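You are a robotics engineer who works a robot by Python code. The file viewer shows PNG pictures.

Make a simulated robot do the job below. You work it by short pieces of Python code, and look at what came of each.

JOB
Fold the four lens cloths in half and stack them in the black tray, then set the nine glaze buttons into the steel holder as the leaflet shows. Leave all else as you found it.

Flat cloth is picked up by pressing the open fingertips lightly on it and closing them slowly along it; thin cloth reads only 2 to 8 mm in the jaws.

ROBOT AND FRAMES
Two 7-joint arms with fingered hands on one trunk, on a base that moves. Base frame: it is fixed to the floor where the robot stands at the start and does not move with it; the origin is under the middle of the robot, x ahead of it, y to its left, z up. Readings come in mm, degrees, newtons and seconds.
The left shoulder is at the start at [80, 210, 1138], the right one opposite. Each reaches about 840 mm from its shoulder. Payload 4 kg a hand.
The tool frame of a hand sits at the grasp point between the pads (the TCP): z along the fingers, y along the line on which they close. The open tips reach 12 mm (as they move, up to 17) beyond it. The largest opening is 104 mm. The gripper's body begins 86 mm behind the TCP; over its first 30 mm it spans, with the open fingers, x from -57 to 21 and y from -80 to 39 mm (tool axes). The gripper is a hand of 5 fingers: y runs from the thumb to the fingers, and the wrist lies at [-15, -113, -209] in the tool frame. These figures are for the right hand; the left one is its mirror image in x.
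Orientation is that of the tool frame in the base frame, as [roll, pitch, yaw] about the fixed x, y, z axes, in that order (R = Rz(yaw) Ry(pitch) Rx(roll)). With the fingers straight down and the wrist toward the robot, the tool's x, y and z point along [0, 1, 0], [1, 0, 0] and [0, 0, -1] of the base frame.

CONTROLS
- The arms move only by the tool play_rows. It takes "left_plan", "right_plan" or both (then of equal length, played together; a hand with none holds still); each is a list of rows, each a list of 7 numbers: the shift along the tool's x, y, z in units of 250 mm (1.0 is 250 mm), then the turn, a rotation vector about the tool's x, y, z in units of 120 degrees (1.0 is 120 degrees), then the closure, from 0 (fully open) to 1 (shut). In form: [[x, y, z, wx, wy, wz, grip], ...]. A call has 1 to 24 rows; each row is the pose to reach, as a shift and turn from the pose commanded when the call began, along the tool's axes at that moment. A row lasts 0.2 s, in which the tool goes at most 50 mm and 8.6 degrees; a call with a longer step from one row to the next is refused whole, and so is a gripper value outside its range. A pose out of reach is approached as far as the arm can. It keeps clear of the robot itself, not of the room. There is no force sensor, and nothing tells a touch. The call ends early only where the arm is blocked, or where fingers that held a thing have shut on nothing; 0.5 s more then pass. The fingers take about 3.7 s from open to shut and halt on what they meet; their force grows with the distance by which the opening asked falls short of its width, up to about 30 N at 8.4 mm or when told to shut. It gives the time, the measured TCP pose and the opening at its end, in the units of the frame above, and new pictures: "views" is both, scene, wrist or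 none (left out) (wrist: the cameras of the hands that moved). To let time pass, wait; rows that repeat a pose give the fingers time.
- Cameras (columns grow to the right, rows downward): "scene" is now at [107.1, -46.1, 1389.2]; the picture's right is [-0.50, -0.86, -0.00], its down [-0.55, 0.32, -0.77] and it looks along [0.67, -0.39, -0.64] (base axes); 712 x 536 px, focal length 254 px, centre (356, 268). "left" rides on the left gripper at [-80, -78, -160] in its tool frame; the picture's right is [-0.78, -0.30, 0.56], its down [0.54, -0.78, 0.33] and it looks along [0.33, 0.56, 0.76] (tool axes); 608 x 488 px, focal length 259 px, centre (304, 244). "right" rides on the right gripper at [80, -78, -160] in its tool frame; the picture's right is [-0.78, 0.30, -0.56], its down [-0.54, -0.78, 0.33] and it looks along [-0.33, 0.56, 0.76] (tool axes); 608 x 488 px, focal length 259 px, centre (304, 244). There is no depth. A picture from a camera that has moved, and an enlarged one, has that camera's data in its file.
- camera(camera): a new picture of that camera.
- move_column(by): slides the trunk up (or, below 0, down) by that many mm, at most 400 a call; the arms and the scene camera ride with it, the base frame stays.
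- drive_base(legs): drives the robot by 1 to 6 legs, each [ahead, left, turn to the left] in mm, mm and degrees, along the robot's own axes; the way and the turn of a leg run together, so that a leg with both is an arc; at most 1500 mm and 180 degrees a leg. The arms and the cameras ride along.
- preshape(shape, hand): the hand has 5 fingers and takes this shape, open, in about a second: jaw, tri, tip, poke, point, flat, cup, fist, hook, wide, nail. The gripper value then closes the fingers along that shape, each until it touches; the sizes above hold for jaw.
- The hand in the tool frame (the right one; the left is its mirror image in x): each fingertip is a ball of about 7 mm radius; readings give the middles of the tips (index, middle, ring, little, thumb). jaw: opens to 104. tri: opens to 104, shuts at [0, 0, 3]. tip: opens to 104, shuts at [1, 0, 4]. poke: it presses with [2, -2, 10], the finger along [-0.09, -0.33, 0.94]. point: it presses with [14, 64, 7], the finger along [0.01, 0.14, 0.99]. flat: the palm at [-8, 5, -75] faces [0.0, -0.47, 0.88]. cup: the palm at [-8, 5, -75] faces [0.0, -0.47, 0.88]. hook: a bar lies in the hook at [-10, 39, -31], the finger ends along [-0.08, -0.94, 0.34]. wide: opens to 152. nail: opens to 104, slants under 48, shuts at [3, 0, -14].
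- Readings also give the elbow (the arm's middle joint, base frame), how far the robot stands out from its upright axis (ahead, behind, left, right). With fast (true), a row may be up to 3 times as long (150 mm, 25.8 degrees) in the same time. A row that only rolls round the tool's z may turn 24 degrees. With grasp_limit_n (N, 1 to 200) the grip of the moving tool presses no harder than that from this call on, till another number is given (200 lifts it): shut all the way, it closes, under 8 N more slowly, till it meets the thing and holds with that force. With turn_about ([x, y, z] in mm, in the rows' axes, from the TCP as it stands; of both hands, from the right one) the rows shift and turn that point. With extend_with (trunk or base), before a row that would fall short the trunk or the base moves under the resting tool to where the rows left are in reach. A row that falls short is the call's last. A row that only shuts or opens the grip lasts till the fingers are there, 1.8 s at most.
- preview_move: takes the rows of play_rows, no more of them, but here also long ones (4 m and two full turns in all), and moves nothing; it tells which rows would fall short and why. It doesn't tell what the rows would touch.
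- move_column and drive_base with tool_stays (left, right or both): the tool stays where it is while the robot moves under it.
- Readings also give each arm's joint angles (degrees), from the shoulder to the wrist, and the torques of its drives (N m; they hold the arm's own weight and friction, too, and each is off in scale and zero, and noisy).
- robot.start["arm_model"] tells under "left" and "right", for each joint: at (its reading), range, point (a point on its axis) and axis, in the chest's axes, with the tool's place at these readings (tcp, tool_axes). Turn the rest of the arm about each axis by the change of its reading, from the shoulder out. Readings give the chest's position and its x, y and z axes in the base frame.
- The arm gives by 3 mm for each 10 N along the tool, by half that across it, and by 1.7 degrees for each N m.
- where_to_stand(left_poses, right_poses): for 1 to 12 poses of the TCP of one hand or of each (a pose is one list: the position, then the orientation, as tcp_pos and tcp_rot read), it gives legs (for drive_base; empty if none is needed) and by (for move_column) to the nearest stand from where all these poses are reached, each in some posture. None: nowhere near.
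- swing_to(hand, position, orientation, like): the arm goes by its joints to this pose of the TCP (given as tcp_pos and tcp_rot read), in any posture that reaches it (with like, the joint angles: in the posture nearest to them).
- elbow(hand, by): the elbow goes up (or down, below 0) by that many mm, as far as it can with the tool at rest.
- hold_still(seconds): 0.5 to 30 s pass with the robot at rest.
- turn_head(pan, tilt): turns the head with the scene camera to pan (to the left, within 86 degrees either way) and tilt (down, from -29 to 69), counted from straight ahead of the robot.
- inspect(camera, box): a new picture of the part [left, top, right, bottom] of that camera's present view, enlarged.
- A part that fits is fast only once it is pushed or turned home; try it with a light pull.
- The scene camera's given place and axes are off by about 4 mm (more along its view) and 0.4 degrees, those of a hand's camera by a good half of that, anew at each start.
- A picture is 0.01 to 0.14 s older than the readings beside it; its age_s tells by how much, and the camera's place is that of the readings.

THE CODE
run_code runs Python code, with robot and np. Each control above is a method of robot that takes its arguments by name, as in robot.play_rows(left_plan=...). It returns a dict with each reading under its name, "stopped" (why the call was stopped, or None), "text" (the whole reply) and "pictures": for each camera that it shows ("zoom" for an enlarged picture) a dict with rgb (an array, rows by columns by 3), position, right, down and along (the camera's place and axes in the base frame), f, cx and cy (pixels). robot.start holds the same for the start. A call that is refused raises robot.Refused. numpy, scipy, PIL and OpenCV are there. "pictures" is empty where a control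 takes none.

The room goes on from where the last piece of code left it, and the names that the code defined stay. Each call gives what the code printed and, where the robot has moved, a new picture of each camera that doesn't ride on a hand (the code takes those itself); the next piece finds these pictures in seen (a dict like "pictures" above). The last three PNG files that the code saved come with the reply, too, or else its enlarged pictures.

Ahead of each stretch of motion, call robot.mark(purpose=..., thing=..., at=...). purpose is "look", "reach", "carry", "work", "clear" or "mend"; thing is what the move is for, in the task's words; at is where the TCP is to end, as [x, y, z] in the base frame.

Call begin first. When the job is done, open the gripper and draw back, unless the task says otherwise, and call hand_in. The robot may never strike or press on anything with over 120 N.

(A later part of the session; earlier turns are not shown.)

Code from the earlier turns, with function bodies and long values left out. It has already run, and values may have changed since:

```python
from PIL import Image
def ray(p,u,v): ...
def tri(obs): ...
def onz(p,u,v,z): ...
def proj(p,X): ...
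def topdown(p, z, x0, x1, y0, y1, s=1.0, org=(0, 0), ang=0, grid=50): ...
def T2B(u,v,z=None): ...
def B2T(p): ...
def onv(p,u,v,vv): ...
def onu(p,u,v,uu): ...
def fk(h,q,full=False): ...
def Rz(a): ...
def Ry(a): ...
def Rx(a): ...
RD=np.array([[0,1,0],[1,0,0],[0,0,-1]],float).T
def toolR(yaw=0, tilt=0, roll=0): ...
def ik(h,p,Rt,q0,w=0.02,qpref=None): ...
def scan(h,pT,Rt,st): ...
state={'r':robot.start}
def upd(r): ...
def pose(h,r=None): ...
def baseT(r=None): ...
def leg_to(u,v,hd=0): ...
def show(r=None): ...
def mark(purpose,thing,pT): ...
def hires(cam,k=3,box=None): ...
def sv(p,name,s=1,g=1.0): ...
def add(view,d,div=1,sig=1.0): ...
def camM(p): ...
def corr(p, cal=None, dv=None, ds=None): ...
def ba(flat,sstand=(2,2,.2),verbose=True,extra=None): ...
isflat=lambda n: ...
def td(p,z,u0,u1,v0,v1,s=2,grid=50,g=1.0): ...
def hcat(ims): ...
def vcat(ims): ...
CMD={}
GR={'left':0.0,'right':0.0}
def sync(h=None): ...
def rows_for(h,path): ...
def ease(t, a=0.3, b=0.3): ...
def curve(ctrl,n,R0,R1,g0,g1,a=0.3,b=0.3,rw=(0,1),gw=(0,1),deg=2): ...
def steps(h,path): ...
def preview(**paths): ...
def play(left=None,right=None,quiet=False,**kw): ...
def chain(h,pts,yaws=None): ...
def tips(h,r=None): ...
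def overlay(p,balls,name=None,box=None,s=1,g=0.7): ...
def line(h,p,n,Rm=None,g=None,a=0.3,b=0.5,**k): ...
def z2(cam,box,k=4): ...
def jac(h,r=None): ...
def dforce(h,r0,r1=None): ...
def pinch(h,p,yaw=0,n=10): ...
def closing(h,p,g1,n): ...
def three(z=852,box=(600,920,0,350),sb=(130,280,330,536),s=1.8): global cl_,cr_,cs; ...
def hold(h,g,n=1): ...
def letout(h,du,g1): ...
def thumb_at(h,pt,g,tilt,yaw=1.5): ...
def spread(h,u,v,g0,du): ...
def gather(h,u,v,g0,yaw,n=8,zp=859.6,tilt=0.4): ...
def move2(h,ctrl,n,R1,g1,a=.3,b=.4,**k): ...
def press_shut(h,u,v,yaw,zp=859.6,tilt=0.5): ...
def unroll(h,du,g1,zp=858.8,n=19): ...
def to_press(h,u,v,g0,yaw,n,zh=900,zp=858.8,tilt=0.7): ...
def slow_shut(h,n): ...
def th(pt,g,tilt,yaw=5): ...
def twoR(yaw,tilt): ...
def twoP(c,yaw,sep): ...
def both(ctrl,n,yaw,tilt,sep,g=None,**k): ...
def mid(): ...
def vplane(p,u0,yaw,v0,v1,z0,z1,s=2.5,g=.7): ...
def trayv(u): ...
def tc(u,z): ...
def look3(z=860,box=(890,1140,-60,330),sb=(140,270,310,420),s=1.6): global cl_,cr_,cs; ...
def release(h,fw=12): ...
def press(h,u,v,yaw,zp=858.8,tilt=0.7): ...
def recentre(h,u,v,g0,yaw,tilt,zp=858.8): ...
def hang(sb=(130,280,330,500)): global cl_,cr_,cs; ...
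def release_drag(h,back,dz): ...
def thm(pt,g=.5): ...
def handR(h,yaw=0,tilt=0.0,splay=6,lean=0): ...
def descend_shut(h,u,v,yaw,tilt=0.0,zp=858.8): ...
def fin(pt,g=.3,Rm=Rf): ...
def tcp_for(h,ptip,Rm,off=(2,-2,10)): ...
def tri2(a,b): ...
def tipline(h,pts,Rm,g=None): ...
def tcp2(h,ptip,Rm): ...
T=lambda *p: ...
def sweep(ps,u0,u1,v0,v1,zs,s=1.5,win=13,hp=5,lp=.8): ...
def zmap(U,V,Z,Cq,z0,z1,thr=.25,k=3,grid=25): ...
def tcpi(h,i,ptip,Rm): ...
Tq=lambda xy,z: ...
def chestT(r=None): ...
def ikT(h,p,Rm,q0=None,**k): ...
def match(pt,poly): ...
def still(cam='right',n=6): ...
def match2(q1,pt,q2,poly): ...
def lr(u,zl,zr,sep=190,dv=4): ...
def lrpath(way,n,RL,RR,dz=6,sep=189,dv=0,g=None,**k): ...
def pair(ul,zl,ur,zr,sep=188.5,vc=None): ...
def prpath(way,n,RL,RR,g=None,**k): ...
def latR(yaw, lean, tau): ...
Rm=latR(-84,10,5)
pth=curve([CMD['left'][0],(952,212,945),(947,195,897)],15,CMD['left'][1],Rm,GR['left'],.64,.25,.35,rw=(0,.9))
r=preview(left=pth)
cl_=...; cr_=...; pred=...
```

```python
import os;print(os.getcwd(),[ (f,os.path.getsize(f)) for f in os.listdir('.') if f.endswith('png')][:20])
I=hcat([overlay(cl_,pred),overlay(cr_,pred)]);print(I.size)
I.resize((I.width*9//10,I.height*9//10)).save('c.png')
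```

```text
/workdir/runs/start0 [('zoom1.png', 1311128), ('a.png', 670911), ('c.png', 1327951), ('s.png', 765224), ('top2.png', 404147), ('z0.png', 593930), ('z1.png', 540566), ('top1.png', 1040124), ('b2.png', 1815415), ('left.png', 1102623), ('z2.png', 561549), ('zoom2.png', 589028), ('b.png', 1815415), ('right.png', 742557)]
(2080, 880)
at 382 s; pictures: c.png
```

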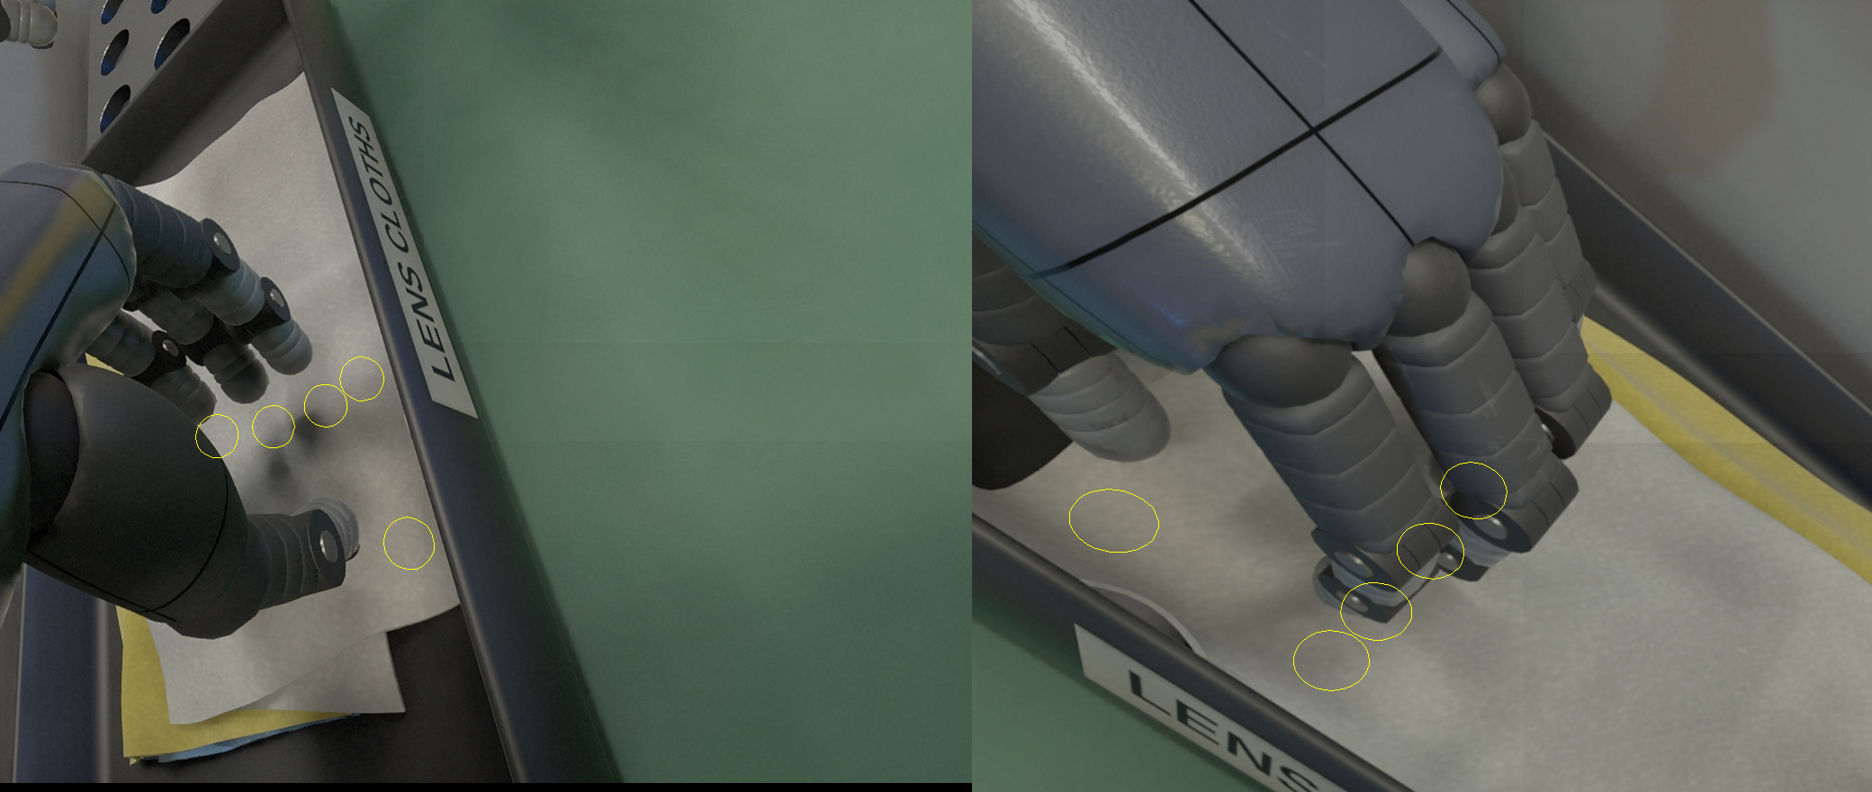

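```python
Rm=latR(-85,8,9)
p0=CMD['left'][0]
pth=curve([p0,(946,196,880),(945.5,196,866.3)],7,CMD['left'][1],Rm,.64,.64,.3,.55,rw=(0,.6))
for i in range(1,8):
    pth.append((np.array([945.5,196-13*i/7,866.3-.6*i/7]),Rm,.64+.36*i/7))
pth+=[(np.array([945.5,183,865.7]),Rm,1)]
mark('mend','white lens cloth',(945.5,183,866))
r0=state['r']
play(left=pth)
print(np.array(tips('left')))
def two(bl=(200,130,560,420),br=(0,60,250,280),kl=3,kr=4,name='b.png',balls=[]):
    global cl_,cr_
    cl_=hires('left',kl,bl);cr_=hires('right',kr,br)
    I=hcat([overlay(cl_,balls),overlay(cr_,balls)])
    if I.width>1900: I=I.resize((1900,I.height*1900//I.width),Image.LANCZOS)
    I.save(name)
two()
```

```text
t 385.9 stopped None base [330.8  43.6   2.1] chest z 1239.3
left [945.3 182.7 866.5] rot [ -0.2 -13.8 -82.8] gap 7.2 elbow [ 654.5  175.4 1095. ] q [-16.5, 62.3, 73.2, 43.2, -13.4, -92.2, -116.4]
    tips [[-5.1, 9.1, 3.0], [11.6, 6.9, 1.8], [27.9, 6.7, 0.4], [42.6, 9.0, -11.8], [0.3, 0.7, -1.3]] tq [0.23, 19.33, -1.89, 3.9, 1.22, -0.19, 0.07]
right [957.5  28.6 965.3] rot [  0.8 -10.2   8.7] gap 28.9 elbow [ 645.1 -241.6 1057. ] q [17.6, 54.2, -63.4, 82.1, 16.9, -70.9, 43.9]
    tips [[5.4, 20.5, 4.2], [-11.1, 20.7, 4.2], [-28.3, 21.4, -0.5], [-43.5, 24.0, -12.4], [-0.5, -21.6, 3.4]] tq [0.12, 10.55, 2.75, 3.94, -0.48, 0.71, -0.18]
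left err [-0.2 -0.3  0.8] [ 0.1 -0.2  0.1]
[[941.8 172.7 864.3]
 [957.7 177.2 867.5]
 [973.5 179.7 871.2]
 [986.2 181.1 885.6]
 [945.5 182.2 867.9]]
at 386 s; pictures: scene, b.png
```

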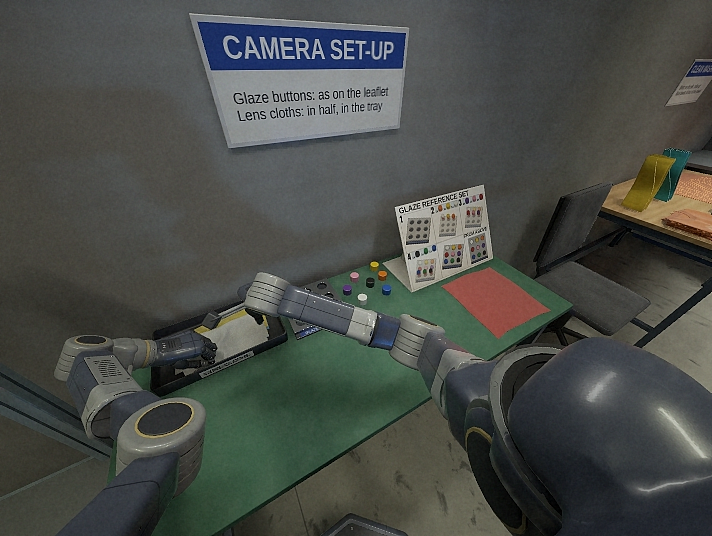

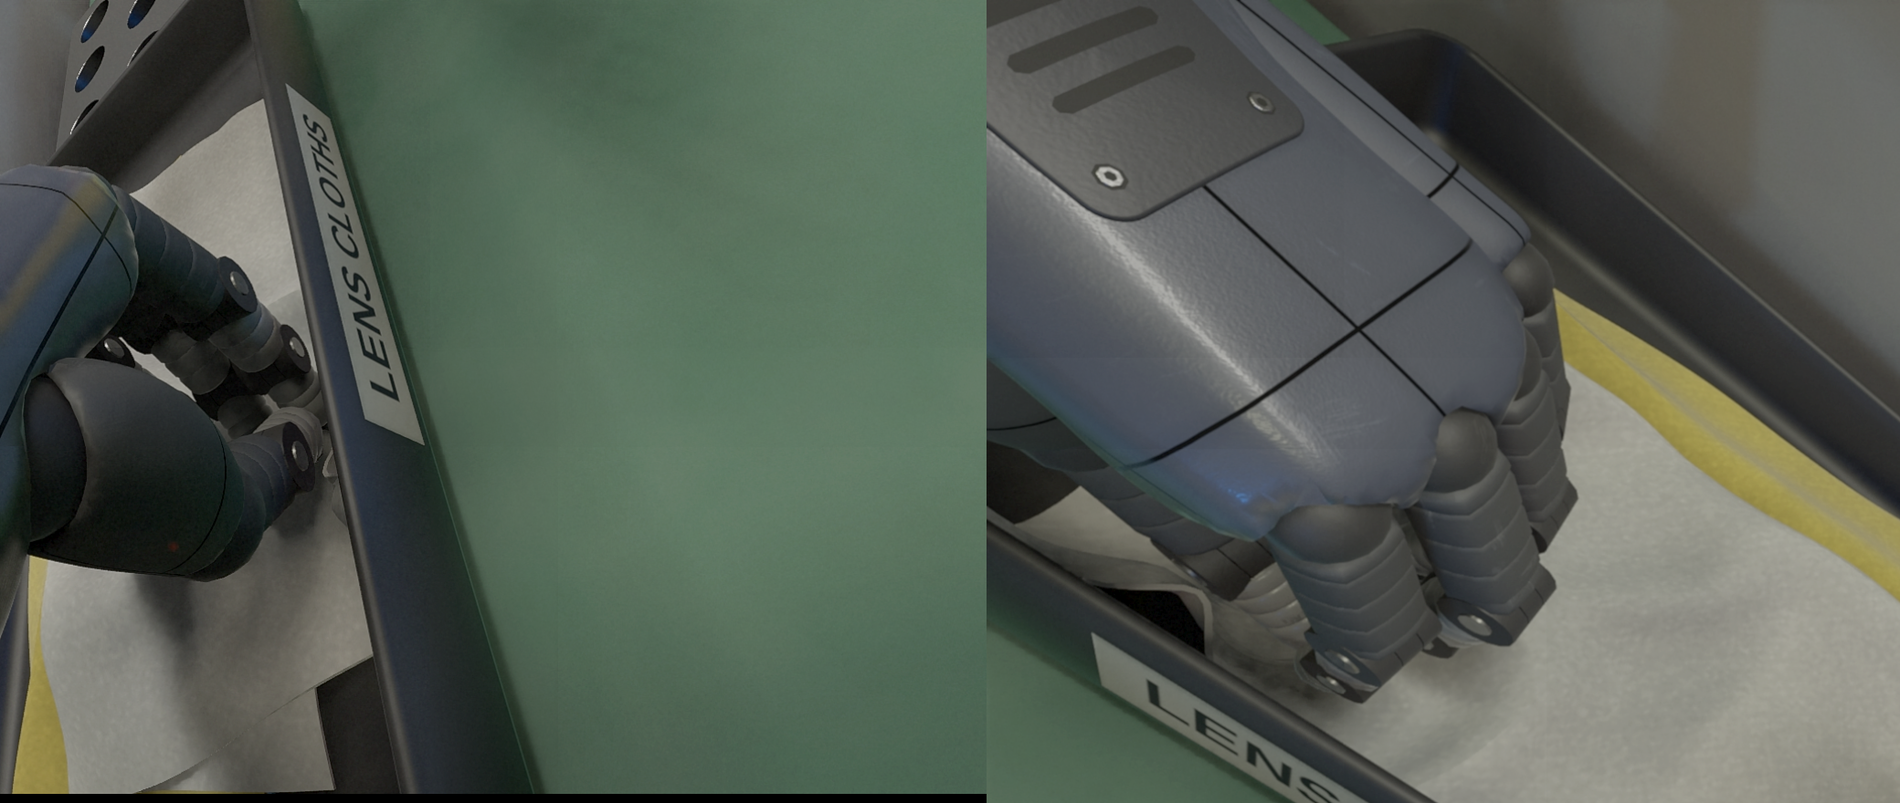

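```python
pth=curve([CMD['left'][0],(947,184,876),(953,186,887)],6,Rm,latR(-85,10,5),1,1,.35,.4)
mark('mend','white lens cloth',(953,186,887))
play(left=pth)
two()
```

```text
STOPPED time_s: 387.6
left_tcp_pos: [953.6, -179.5, 888.4]
left_tcp_rot: [174.0, -9.8, -14.4]
left_finger_gap: 0.0
left_shape: jaw
left_fingertips: [[-7.1, 5.6, 3.9], [10.7, 3.4, 4.4], [27.3, 4.0, 1.4], [42.6, 5.8, -12.4], [0.9, -2.0, 1.8]]
left_joint angles: [-18.8, 63.8, 70.7, 47.0, -14.9, -92.9, -114.6]
left_joint torques: [0.58, 20.15, -2.48, 3.88, 1.11, -0.04, 0.13]
left_elbow: [669.0, -89.0, 1101.0]
right_tcp_pos: [900.2, -327.5, 965.3]
right_tcp_rot: [169.8, 0.0, 77.0]
right_finger_gap: 28.9
right_shape: jaw
right_fingertips: [[5.4, 20.5, 4.2], [-11.1, 20.7, 4.2], [-28.3, 21.4, -0.5], [-43.5, 24.0, -12.4], [-0.5, -21.6, 3.4]]
right_joint angles: [17.6, 54.2, -63.4, 82.1, 16.9, -70.9, 43.9]
right_joint torques: [0.24, 10.4, 2.79, 4.09, -0.53, 0.65, -0.13]
right_elbow: [510.0, -463.0, 1057.0]
left joints allow a turn about the tool's z of: [40.0, -110.0]
trunk travel left (down, up): [-614.0, 226.0]
robot x, y, heading: [323.5, -81.8, -19.6]
stands out: [680.0, 270.0, 310.0, 370.0]
chest position: [329.6, -81.6, 1239.3]
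chest axes: [[0.9424, -0.3345, -0.0034], [0.3345, 0.9424, 0.0002], [0.0031, -0.0013, 1.0]]
head pan, tilt: [-30.2, 39.4]
stopped in row 6 (left hand): the held thing left the tool; the commanded pose is now the measured one
t 387.6 stopped stopped in row 6 (left hand): the held thing left the tool; the commanded pose is now the measured one base [330.8  43.6   2.1] chest z 1239.3
left [952.4 185.8 888.4] rot [  3.7 -12.  -82.9] gap 0.0 elbow [ 654.5  164.7 1101. ] q [-18.8, 63.8, 70.7, 47.0, -14.9, -92.9, -114.6]
    tips [[-7.1, 5.6, 3.9], [10.7, 3.4, 4.4], [27.3, 4.0, 1.4], [42.6, 5.8, -12.4], [0.9, -2.0, 1.8]] tq [0.58, 20.15, -2.48, 3.88, 1.11, -0.04, 0.13]
right [957.5  28.6 965.3] rot [  0.8 -10.2   8.7] gap 28.9 elbow [ 645.1 -241.6 1057. ] q [17.6, 54.2, -63.4, 82.1, 16.9, -70.9, 43.9]
    tips [[5.4, 20.5, 4.2], [-11.1, 20.7, 4.2], [-28.3, 21.4, -0.5], [-43.5, 24.0, -12.4], [-0.5, -21.6, 3.4]] tq [0.24, 10.4, 2.79, 4.09, -0.53, 0.65, -0.13]
left err [0. 0. 0.] [0. 0. 0.]
at 388 s; pictures: scene, b.png
```

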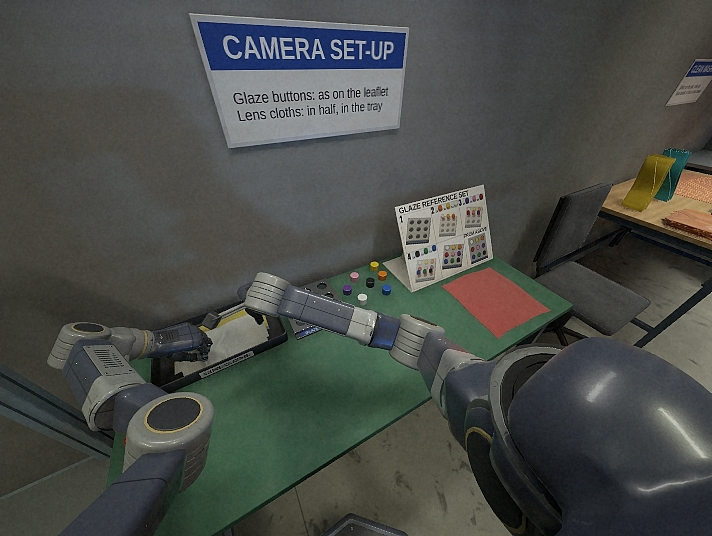

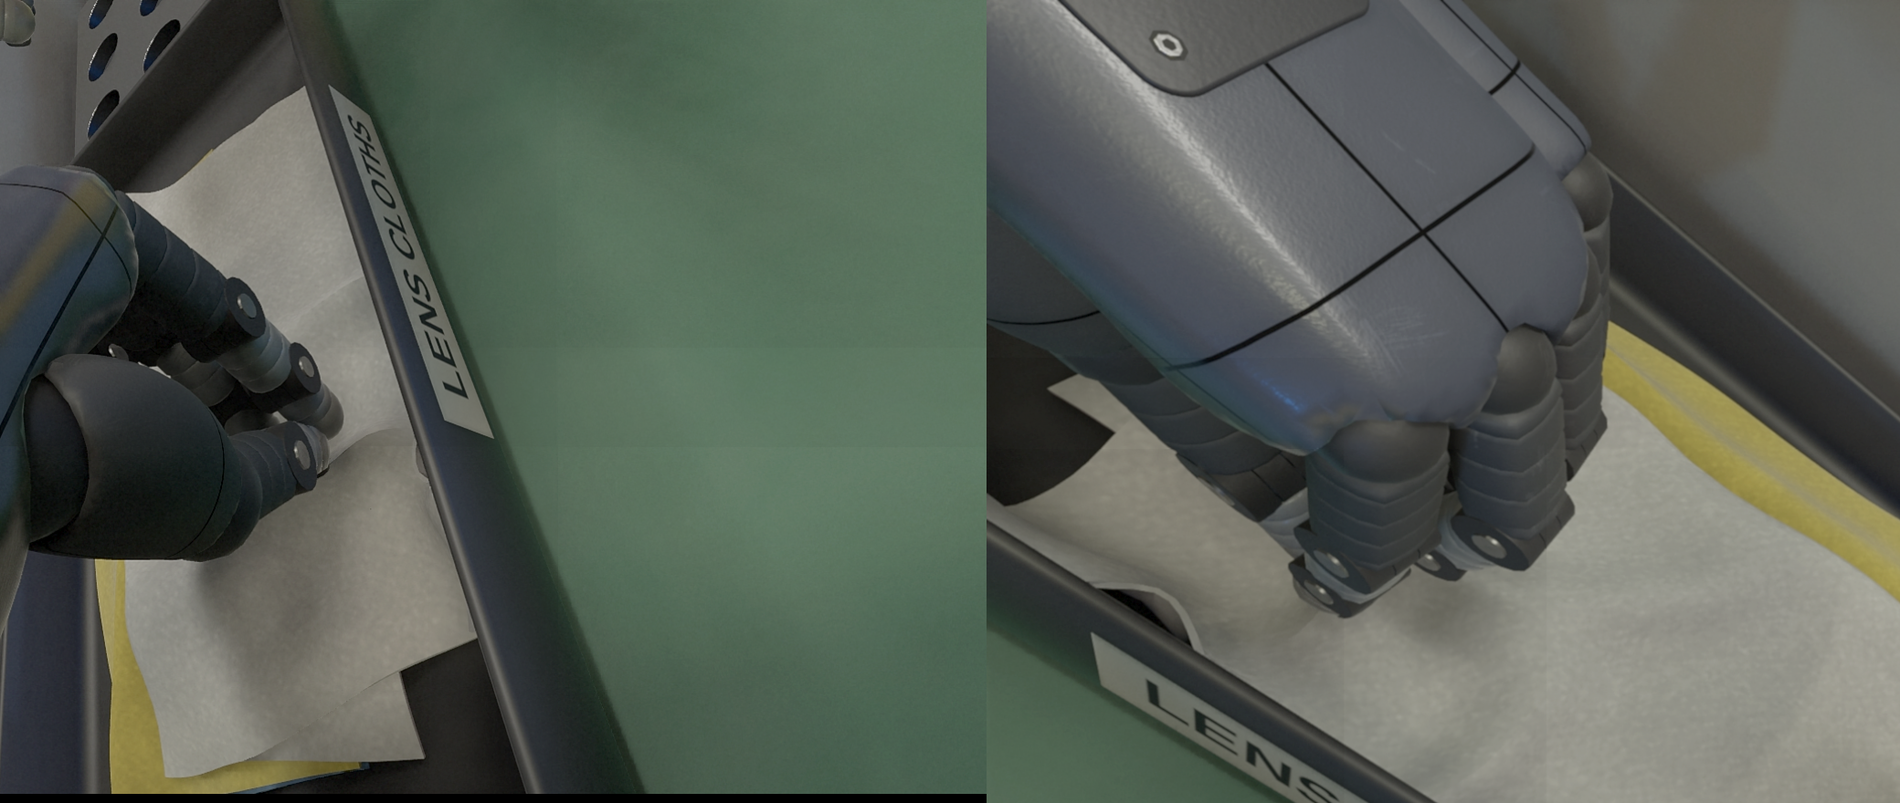

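```python
Rm=latR(-93,8,3)
p0=CMD['left'][0]
pth=curve([p0,(950,190,897),(946,196,895)],8,CMD['left'][1],Rm,1,.56,.3,.3)
pth+=[(np.array([945,196,z]),Rm,.56) for z in (889,880,872,866,862.8,861.3)]
for i in range(1,9):
    pth.append((np.array([945,196-21*i/8,861.3-.5*i/8]),Rm,.56+.44*i/8))
pth+=[(np.array([945,175,860.8]),Rm,1)]
r=preview(left=pth)
mark('mend','white lens cloth',(945,175,861))
play(left=pth)
print(np.array(tips('left')))
two()
```

```text
{'left': array([9. , 1.2])} every row is in reach
left fingertips at the last pose, as now bent (base frame): [[935.0, -190.0, 856.0], [952.0, -195.0, 858.0], [966.0, -201.0, 863.0], [977.0, -207.0, 879.0], [944.0, -186.0, 858.0]]
t 392.7 stopped None base [330.8  43.6   2.1] chest z 1239.4
left [946.2 175.8 866.2] rot [  4.2  -8.8 -90.5] gap 10.5 elbow [ 656.9  177.5 1098. ] q [-16.0, 63.5, 66.3, 38.2, -16.0, -91.8, -116.5]
    tips [[-9.3, 14.4, 4.4], [11.7, 13.2, 3.0], [26.5, 9.1, 0.8], [43.1, 10.7, -12.4], [-4.3, 1.4, -1.7]] tq [-0.47, 13.46, -1.21, 1.12, -0.06, -0.08, 0.06]
right [957.   28.7 965.6] rot [  0.8 -10.2   8.7] gap 28.9 elbow [ 645.1 -241.6 1057. ] q [17.6, 54.2, -63.3, 81.9, 16.9, -70.8, 43.8]
    tips [[5.4, 20.5, 4.2], [-11.1, 20.7, 4.2], [-28.3, 21.4, -0.5], [-43.5, 24.0, -12.4], [-0.5, -21.6, 3.4]] tq [-0.06, 10.71, 2.73, 4.46, -0.5, 0.63, -0.11]
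left err [1.2 0.8 5.4] [-0.3 -0.3  0.1]
[[937.4 161.3 861.2]
 [958.  162.4 865.6]
 [972.4 166.5 869.7]
 [986.9 165.4 885.2]
 [941.7 174.6 867.3]]
at 393 s; pictures: scene, b.png
```

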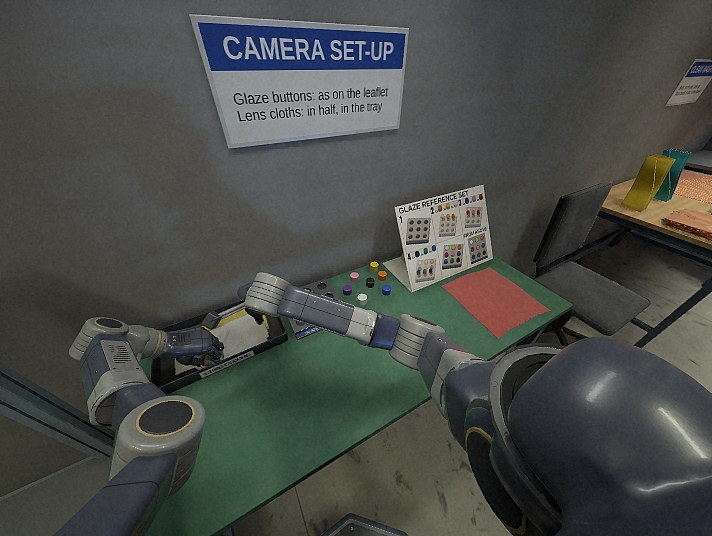

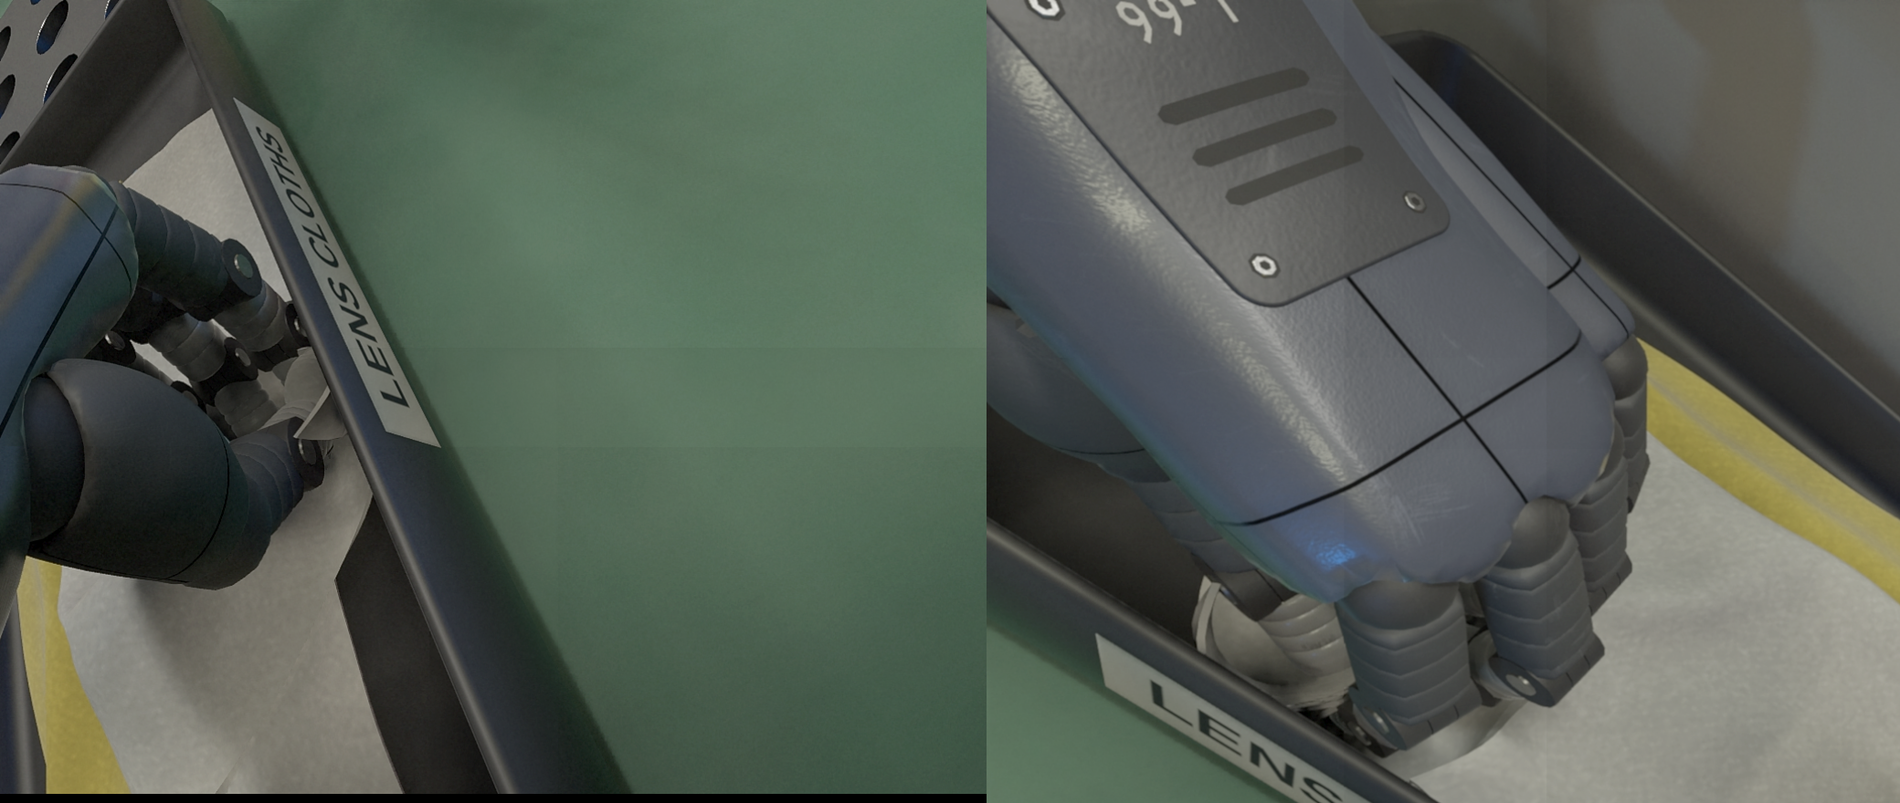

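```python
pth=curve([CMD['left'][0],(946,176,874),(955,184,888)],7,Rm,latR(-90,10,3),1,1,.35,.4)
mark('mend','white lens cloth',(955,184,888))
play(left=pth)
two()
cs=hires('scene',6,(150,295,300,395));sv(cs,'a.png',g=.7)
```

```text
t 395.1 stopped None base [330.8  43.6   2.1] chest z 1239.3
left [955.1 183.4 887.3] rot [  5.8  -9.9 -87.8] gap 5.2 elbow [ 658.6  170.6 1105. ] q [-17.5, 64.9, 67.8, 42.8, -16.9, -92.9, -115.9]
    tips [[-5.9, 14.5, 5.2], [11.0, 10.2, 3.9], [27.8, 4.8, 1.3], [41.9, 7.2, -12.7], [-3.2, -1.1, -0.3]] tq [0.34, 19.6, -2.01, 4.1, 1.16, -0.05, 0.11]
right [957.6  28.6 965.4] rot [  0.8 -10.2   8.7] gap 28.9 elbow [ 645.1 -241.6 1057. ] q [17.6, 54.2, -63.3, 82.1, 16.9, -70.9, 43.9]
    tips [[5.4, 20.5, 4.2], [-11.1, 20.7, 4.2], [-28.3, 21.4, -0.5], [-43.5, 24.0, -12.4], [-0.5, -21.6, 3.4]] tq [-0.46, 10.71, 2.57, 4.08, -0.47, 0.7, -0.16]
left err [ 0.1 -0.6 -0.7] [ 0.2  0.  -0.2]
at 395 s; pictures: scene, b.png, a.png
```

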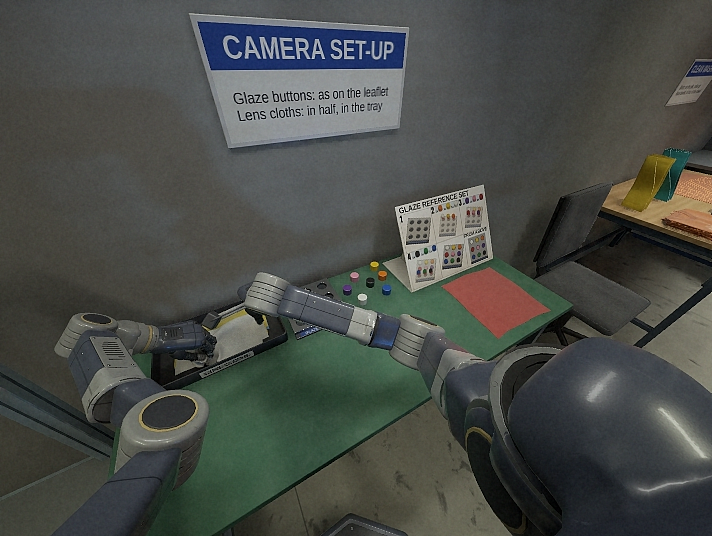

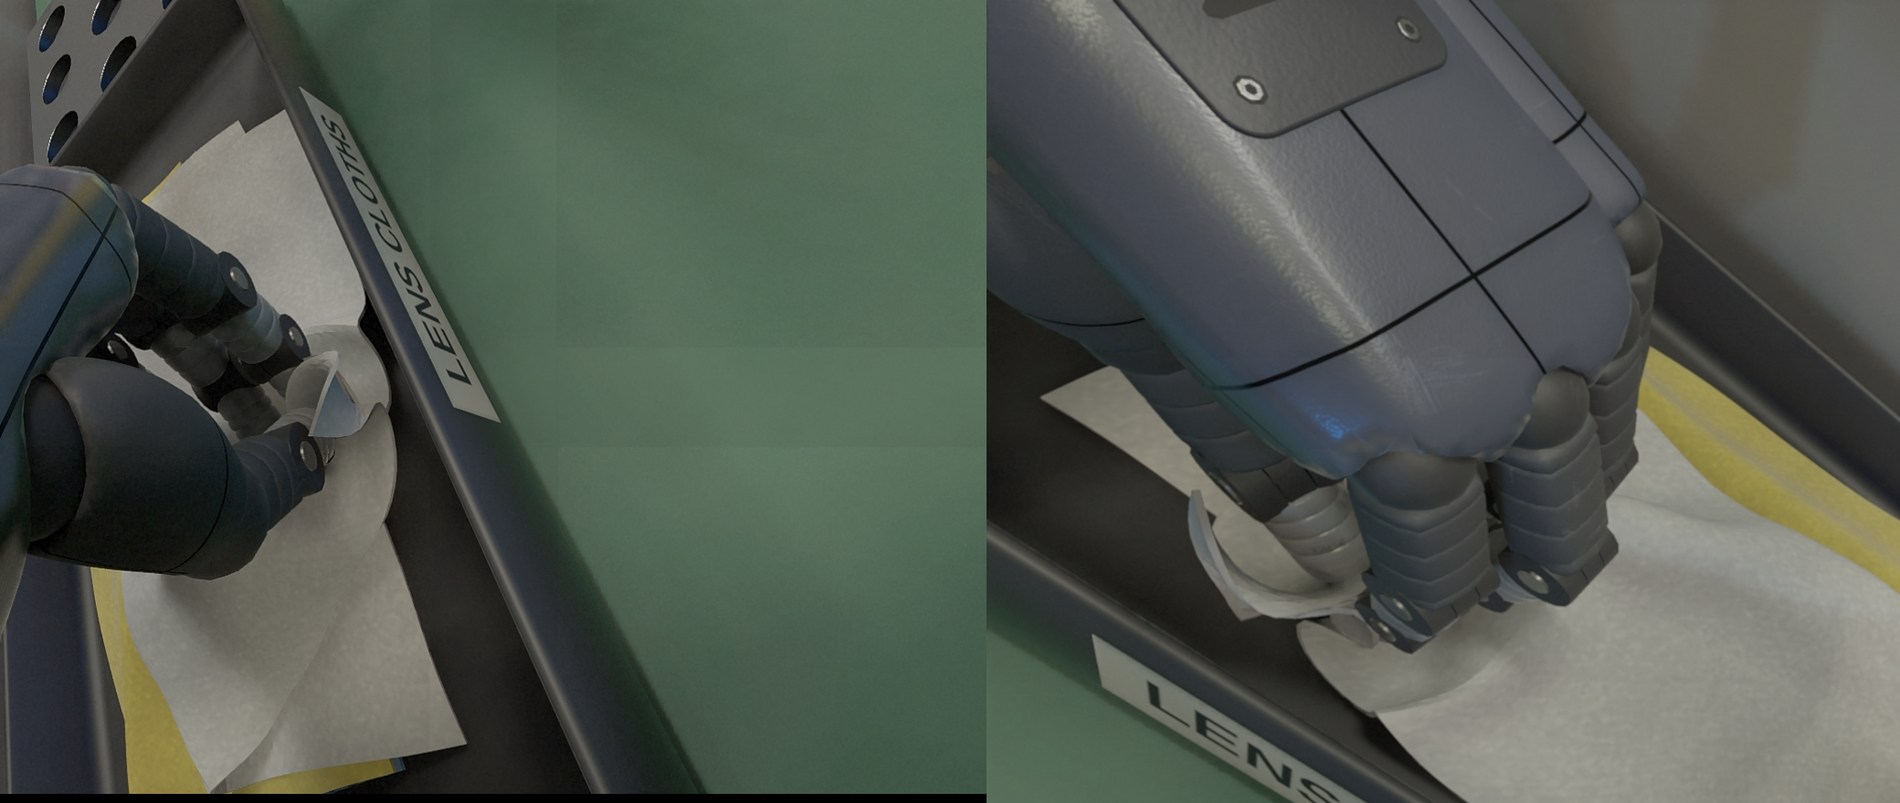

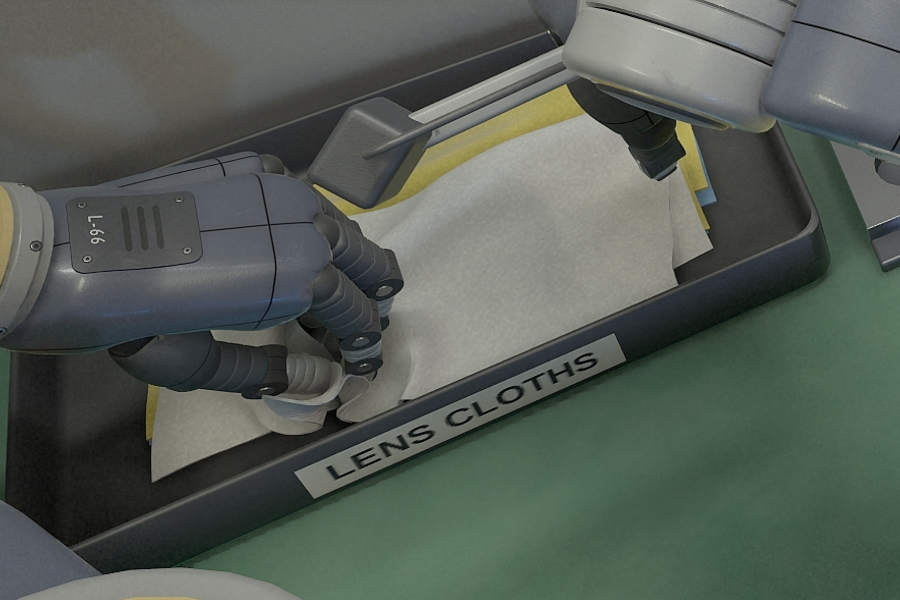

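```python
pth=curve([CMD['left'][0],(990,178,893),(1035,172,893)],12,CMD['left'][1],latR(-88,22,3),1,1,.3,.4)
r=preview(left=pth)
if 'every row' in r['text']:
    mark('mend','white lens cloth',(1035,172,893))
    play(left=pth)
    still('right')
    two(bl=(200,130,560,488),br=(0,60,400,400),kl=3,kr=3)
    cs=hires('scene',6,(150,295,300,395));hcat([overlay(cs,[]),td(cs,866,900,1140,-60,330,2.4,g=.75,grid=25)]).save('a.png')
```

```text
{'left': array([8.7, 1.2])} every row is in reach
left fingertips at the last pose, as now bent (base frame): [[1017.0, -236.0, 887.0], [1033.0, -237.0, 894.0], [1048.0, -235.0, 902.0], [1056.0, -239.0, 920.0], [1023.0, -221.0, 892.0]]
t 397.8 stopped None base [330.8  43.6   2.1] chest z 1239.3
left [1034.9  172.1  892.5] rot [ 15.2 -19.4 -85.2] gap 5.2 elbow [ 675.9  200.1 1125. ] q [-10.5, 69.1, 65.6, 25.3, -13.4, -74.1, -119.3]
    tips [[-5.9, 14.5, 5.2], [11.0, 10.2, 3.9], [27.8, 4.8, 1.3], [41.9, 7.2, -12.7], [-3.2, -1.1, -0.3]] tq [0.01, 21.18, -1.14, 4.66, 1.22, 0.13, 0.06]
right [957.6  28.7 965.3] rot [  0.8 -10.2   8.7] gap 28.9 elbow [ 645.1 -241.6 1057. ] q [17.6, 54.2, -63.4, 82.1, 16.9, -70.9, 43.9]
    tips [[5.4, 20.5, 4.2], [-11.1, 20.7, 4.2], [-28.3, 21.4, -0.5], [-43.5, 24.0, -12.4], [-0.5, -21.6, 3.4]] tq [0.26, 10.27, 3.08, 4.26, -0.45, 0.61, -0.12]
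left err [-0.1  0.1 -0.5] [ 0.2 -0.1 -0.2]
4903 0
at 398 s; pictures: scene, b.png, a.png
```

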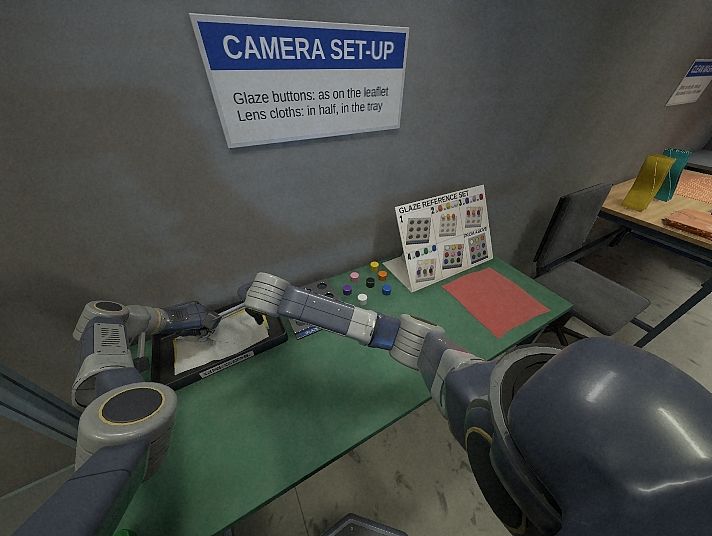

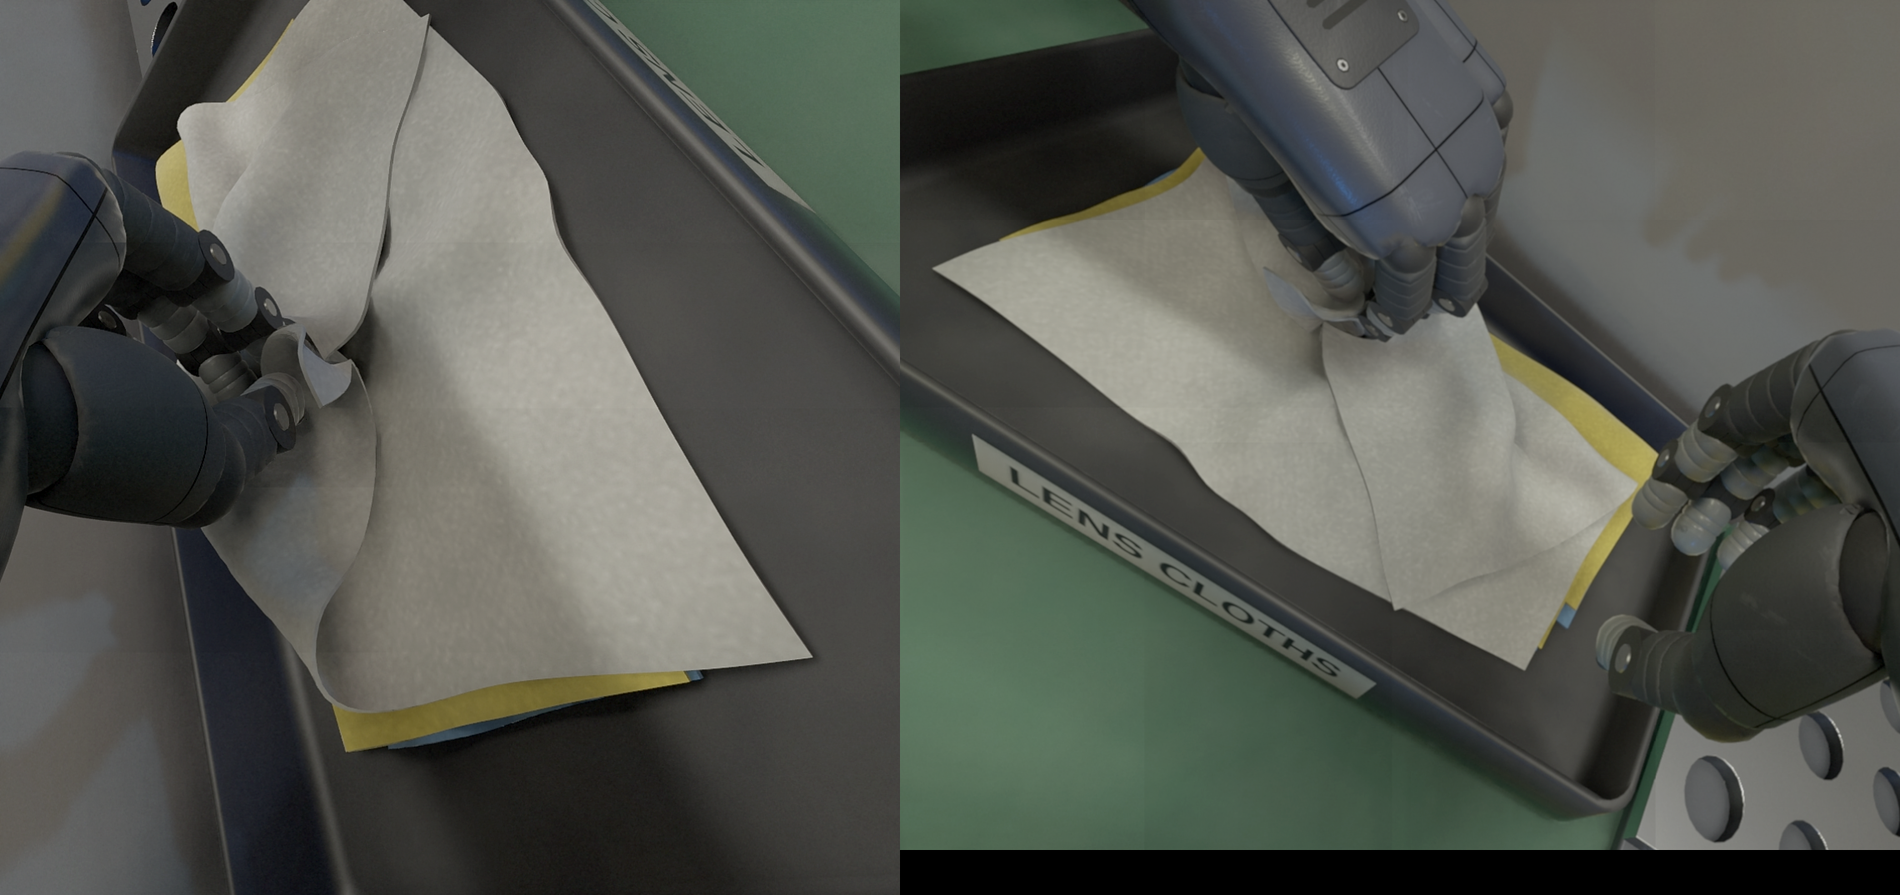

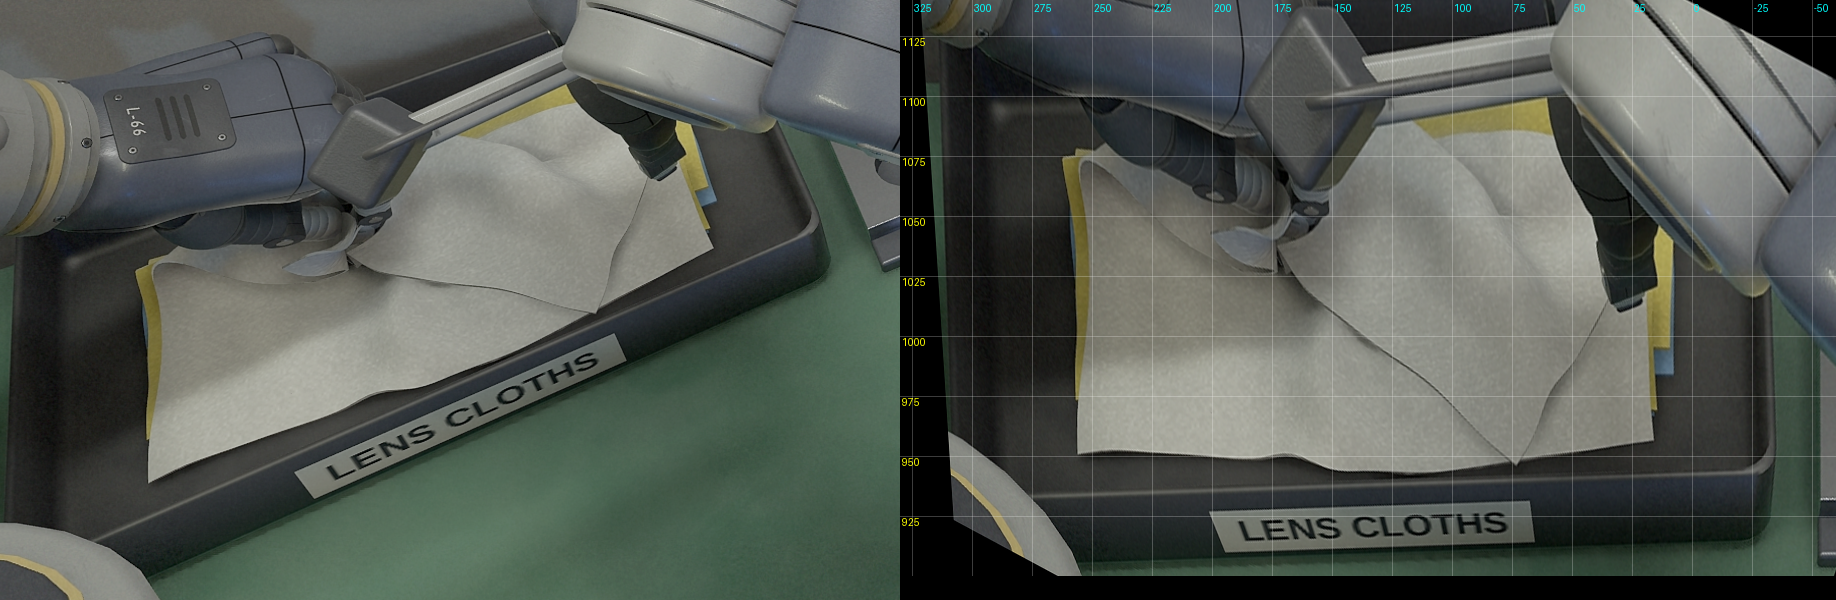

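```python
pth=curve([CMD['left'][0],(1012,162,892),(988,159,889)],9,CMD['left'][1],latR(-92,14,3),1,1,.3,.4)
r=preview(left=pth)
def lk():
    global cs
    still('right')
    two(bl=(200,100,560,488),br=(0,60,400,420),kl=3,kr=3)
    cs=hires('scene',6,(150,295,300,395));hcat([overlay(cs,[]),td(cs,866,900,1140,-60,330,2.4,g=.75,grid=25)]).save('a.png')
if 'every row' in r['text']:
    mark('mend','white lens cloth',(988,159,889))
    play(left=pth)
    lk()
```

```text
{'left': array([7. , 1.2])} every row is in reach
left fingertips at the last pose, as now bent (base frame): [[967.0, -229.0, 883.0], [983.0, -232.0, 888.0], [999.0, -232.0, 894.0], [1009.0, -238.0, 911.0], [974.0, -216.0, 888.0]]
t 400.0 stopped None base [330.8  43.6   2.1] chest z 1239.3
left [987.6 158.9 888.2] rot [  9.2 -13.3 -89.3] gap 5.2 elbow [ 666.8  177.1 1118. ] q [-15.7, 67.6, 67.4, 33.5, -17.3, -84.8, -116.7]
    tips [[-5.9, 14.5, 5.2], [11.0, 10.2, 3.9], [27.8, 4.8, 1.3], [41.9, 7.2, -12.7], [-3.2, -1.1, -0.3]] tq [0.18, 21.56, -1.49, 3.72, 1.07, 0.02, 0.1]
right [957.5  28.5 965.3] rot [  0.8 -10.2   8.7] gap 28.9 elbow [ 645.1 -241.6 1057. ] q [17.6, 54.2, -63.4, 82.1, 16.9, -70.9, 43.9]
    tips [[5.4, 20.5, 4.2], [-11.1, 20.7, 4.2], [-28.3, 21.4, -0.5], [-43.5, 24.0, -12.4], [-0.5, -21.6, 3.4]] tq [0.2, 10.4, 2.85, 4.56, -0.51, 0.62, -0.16]
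left err [-0.4 -0.1 -0.8] [-0.2 -0.3  0.1]
0
at 400 s; pictures: scene, b.png, a.png
```

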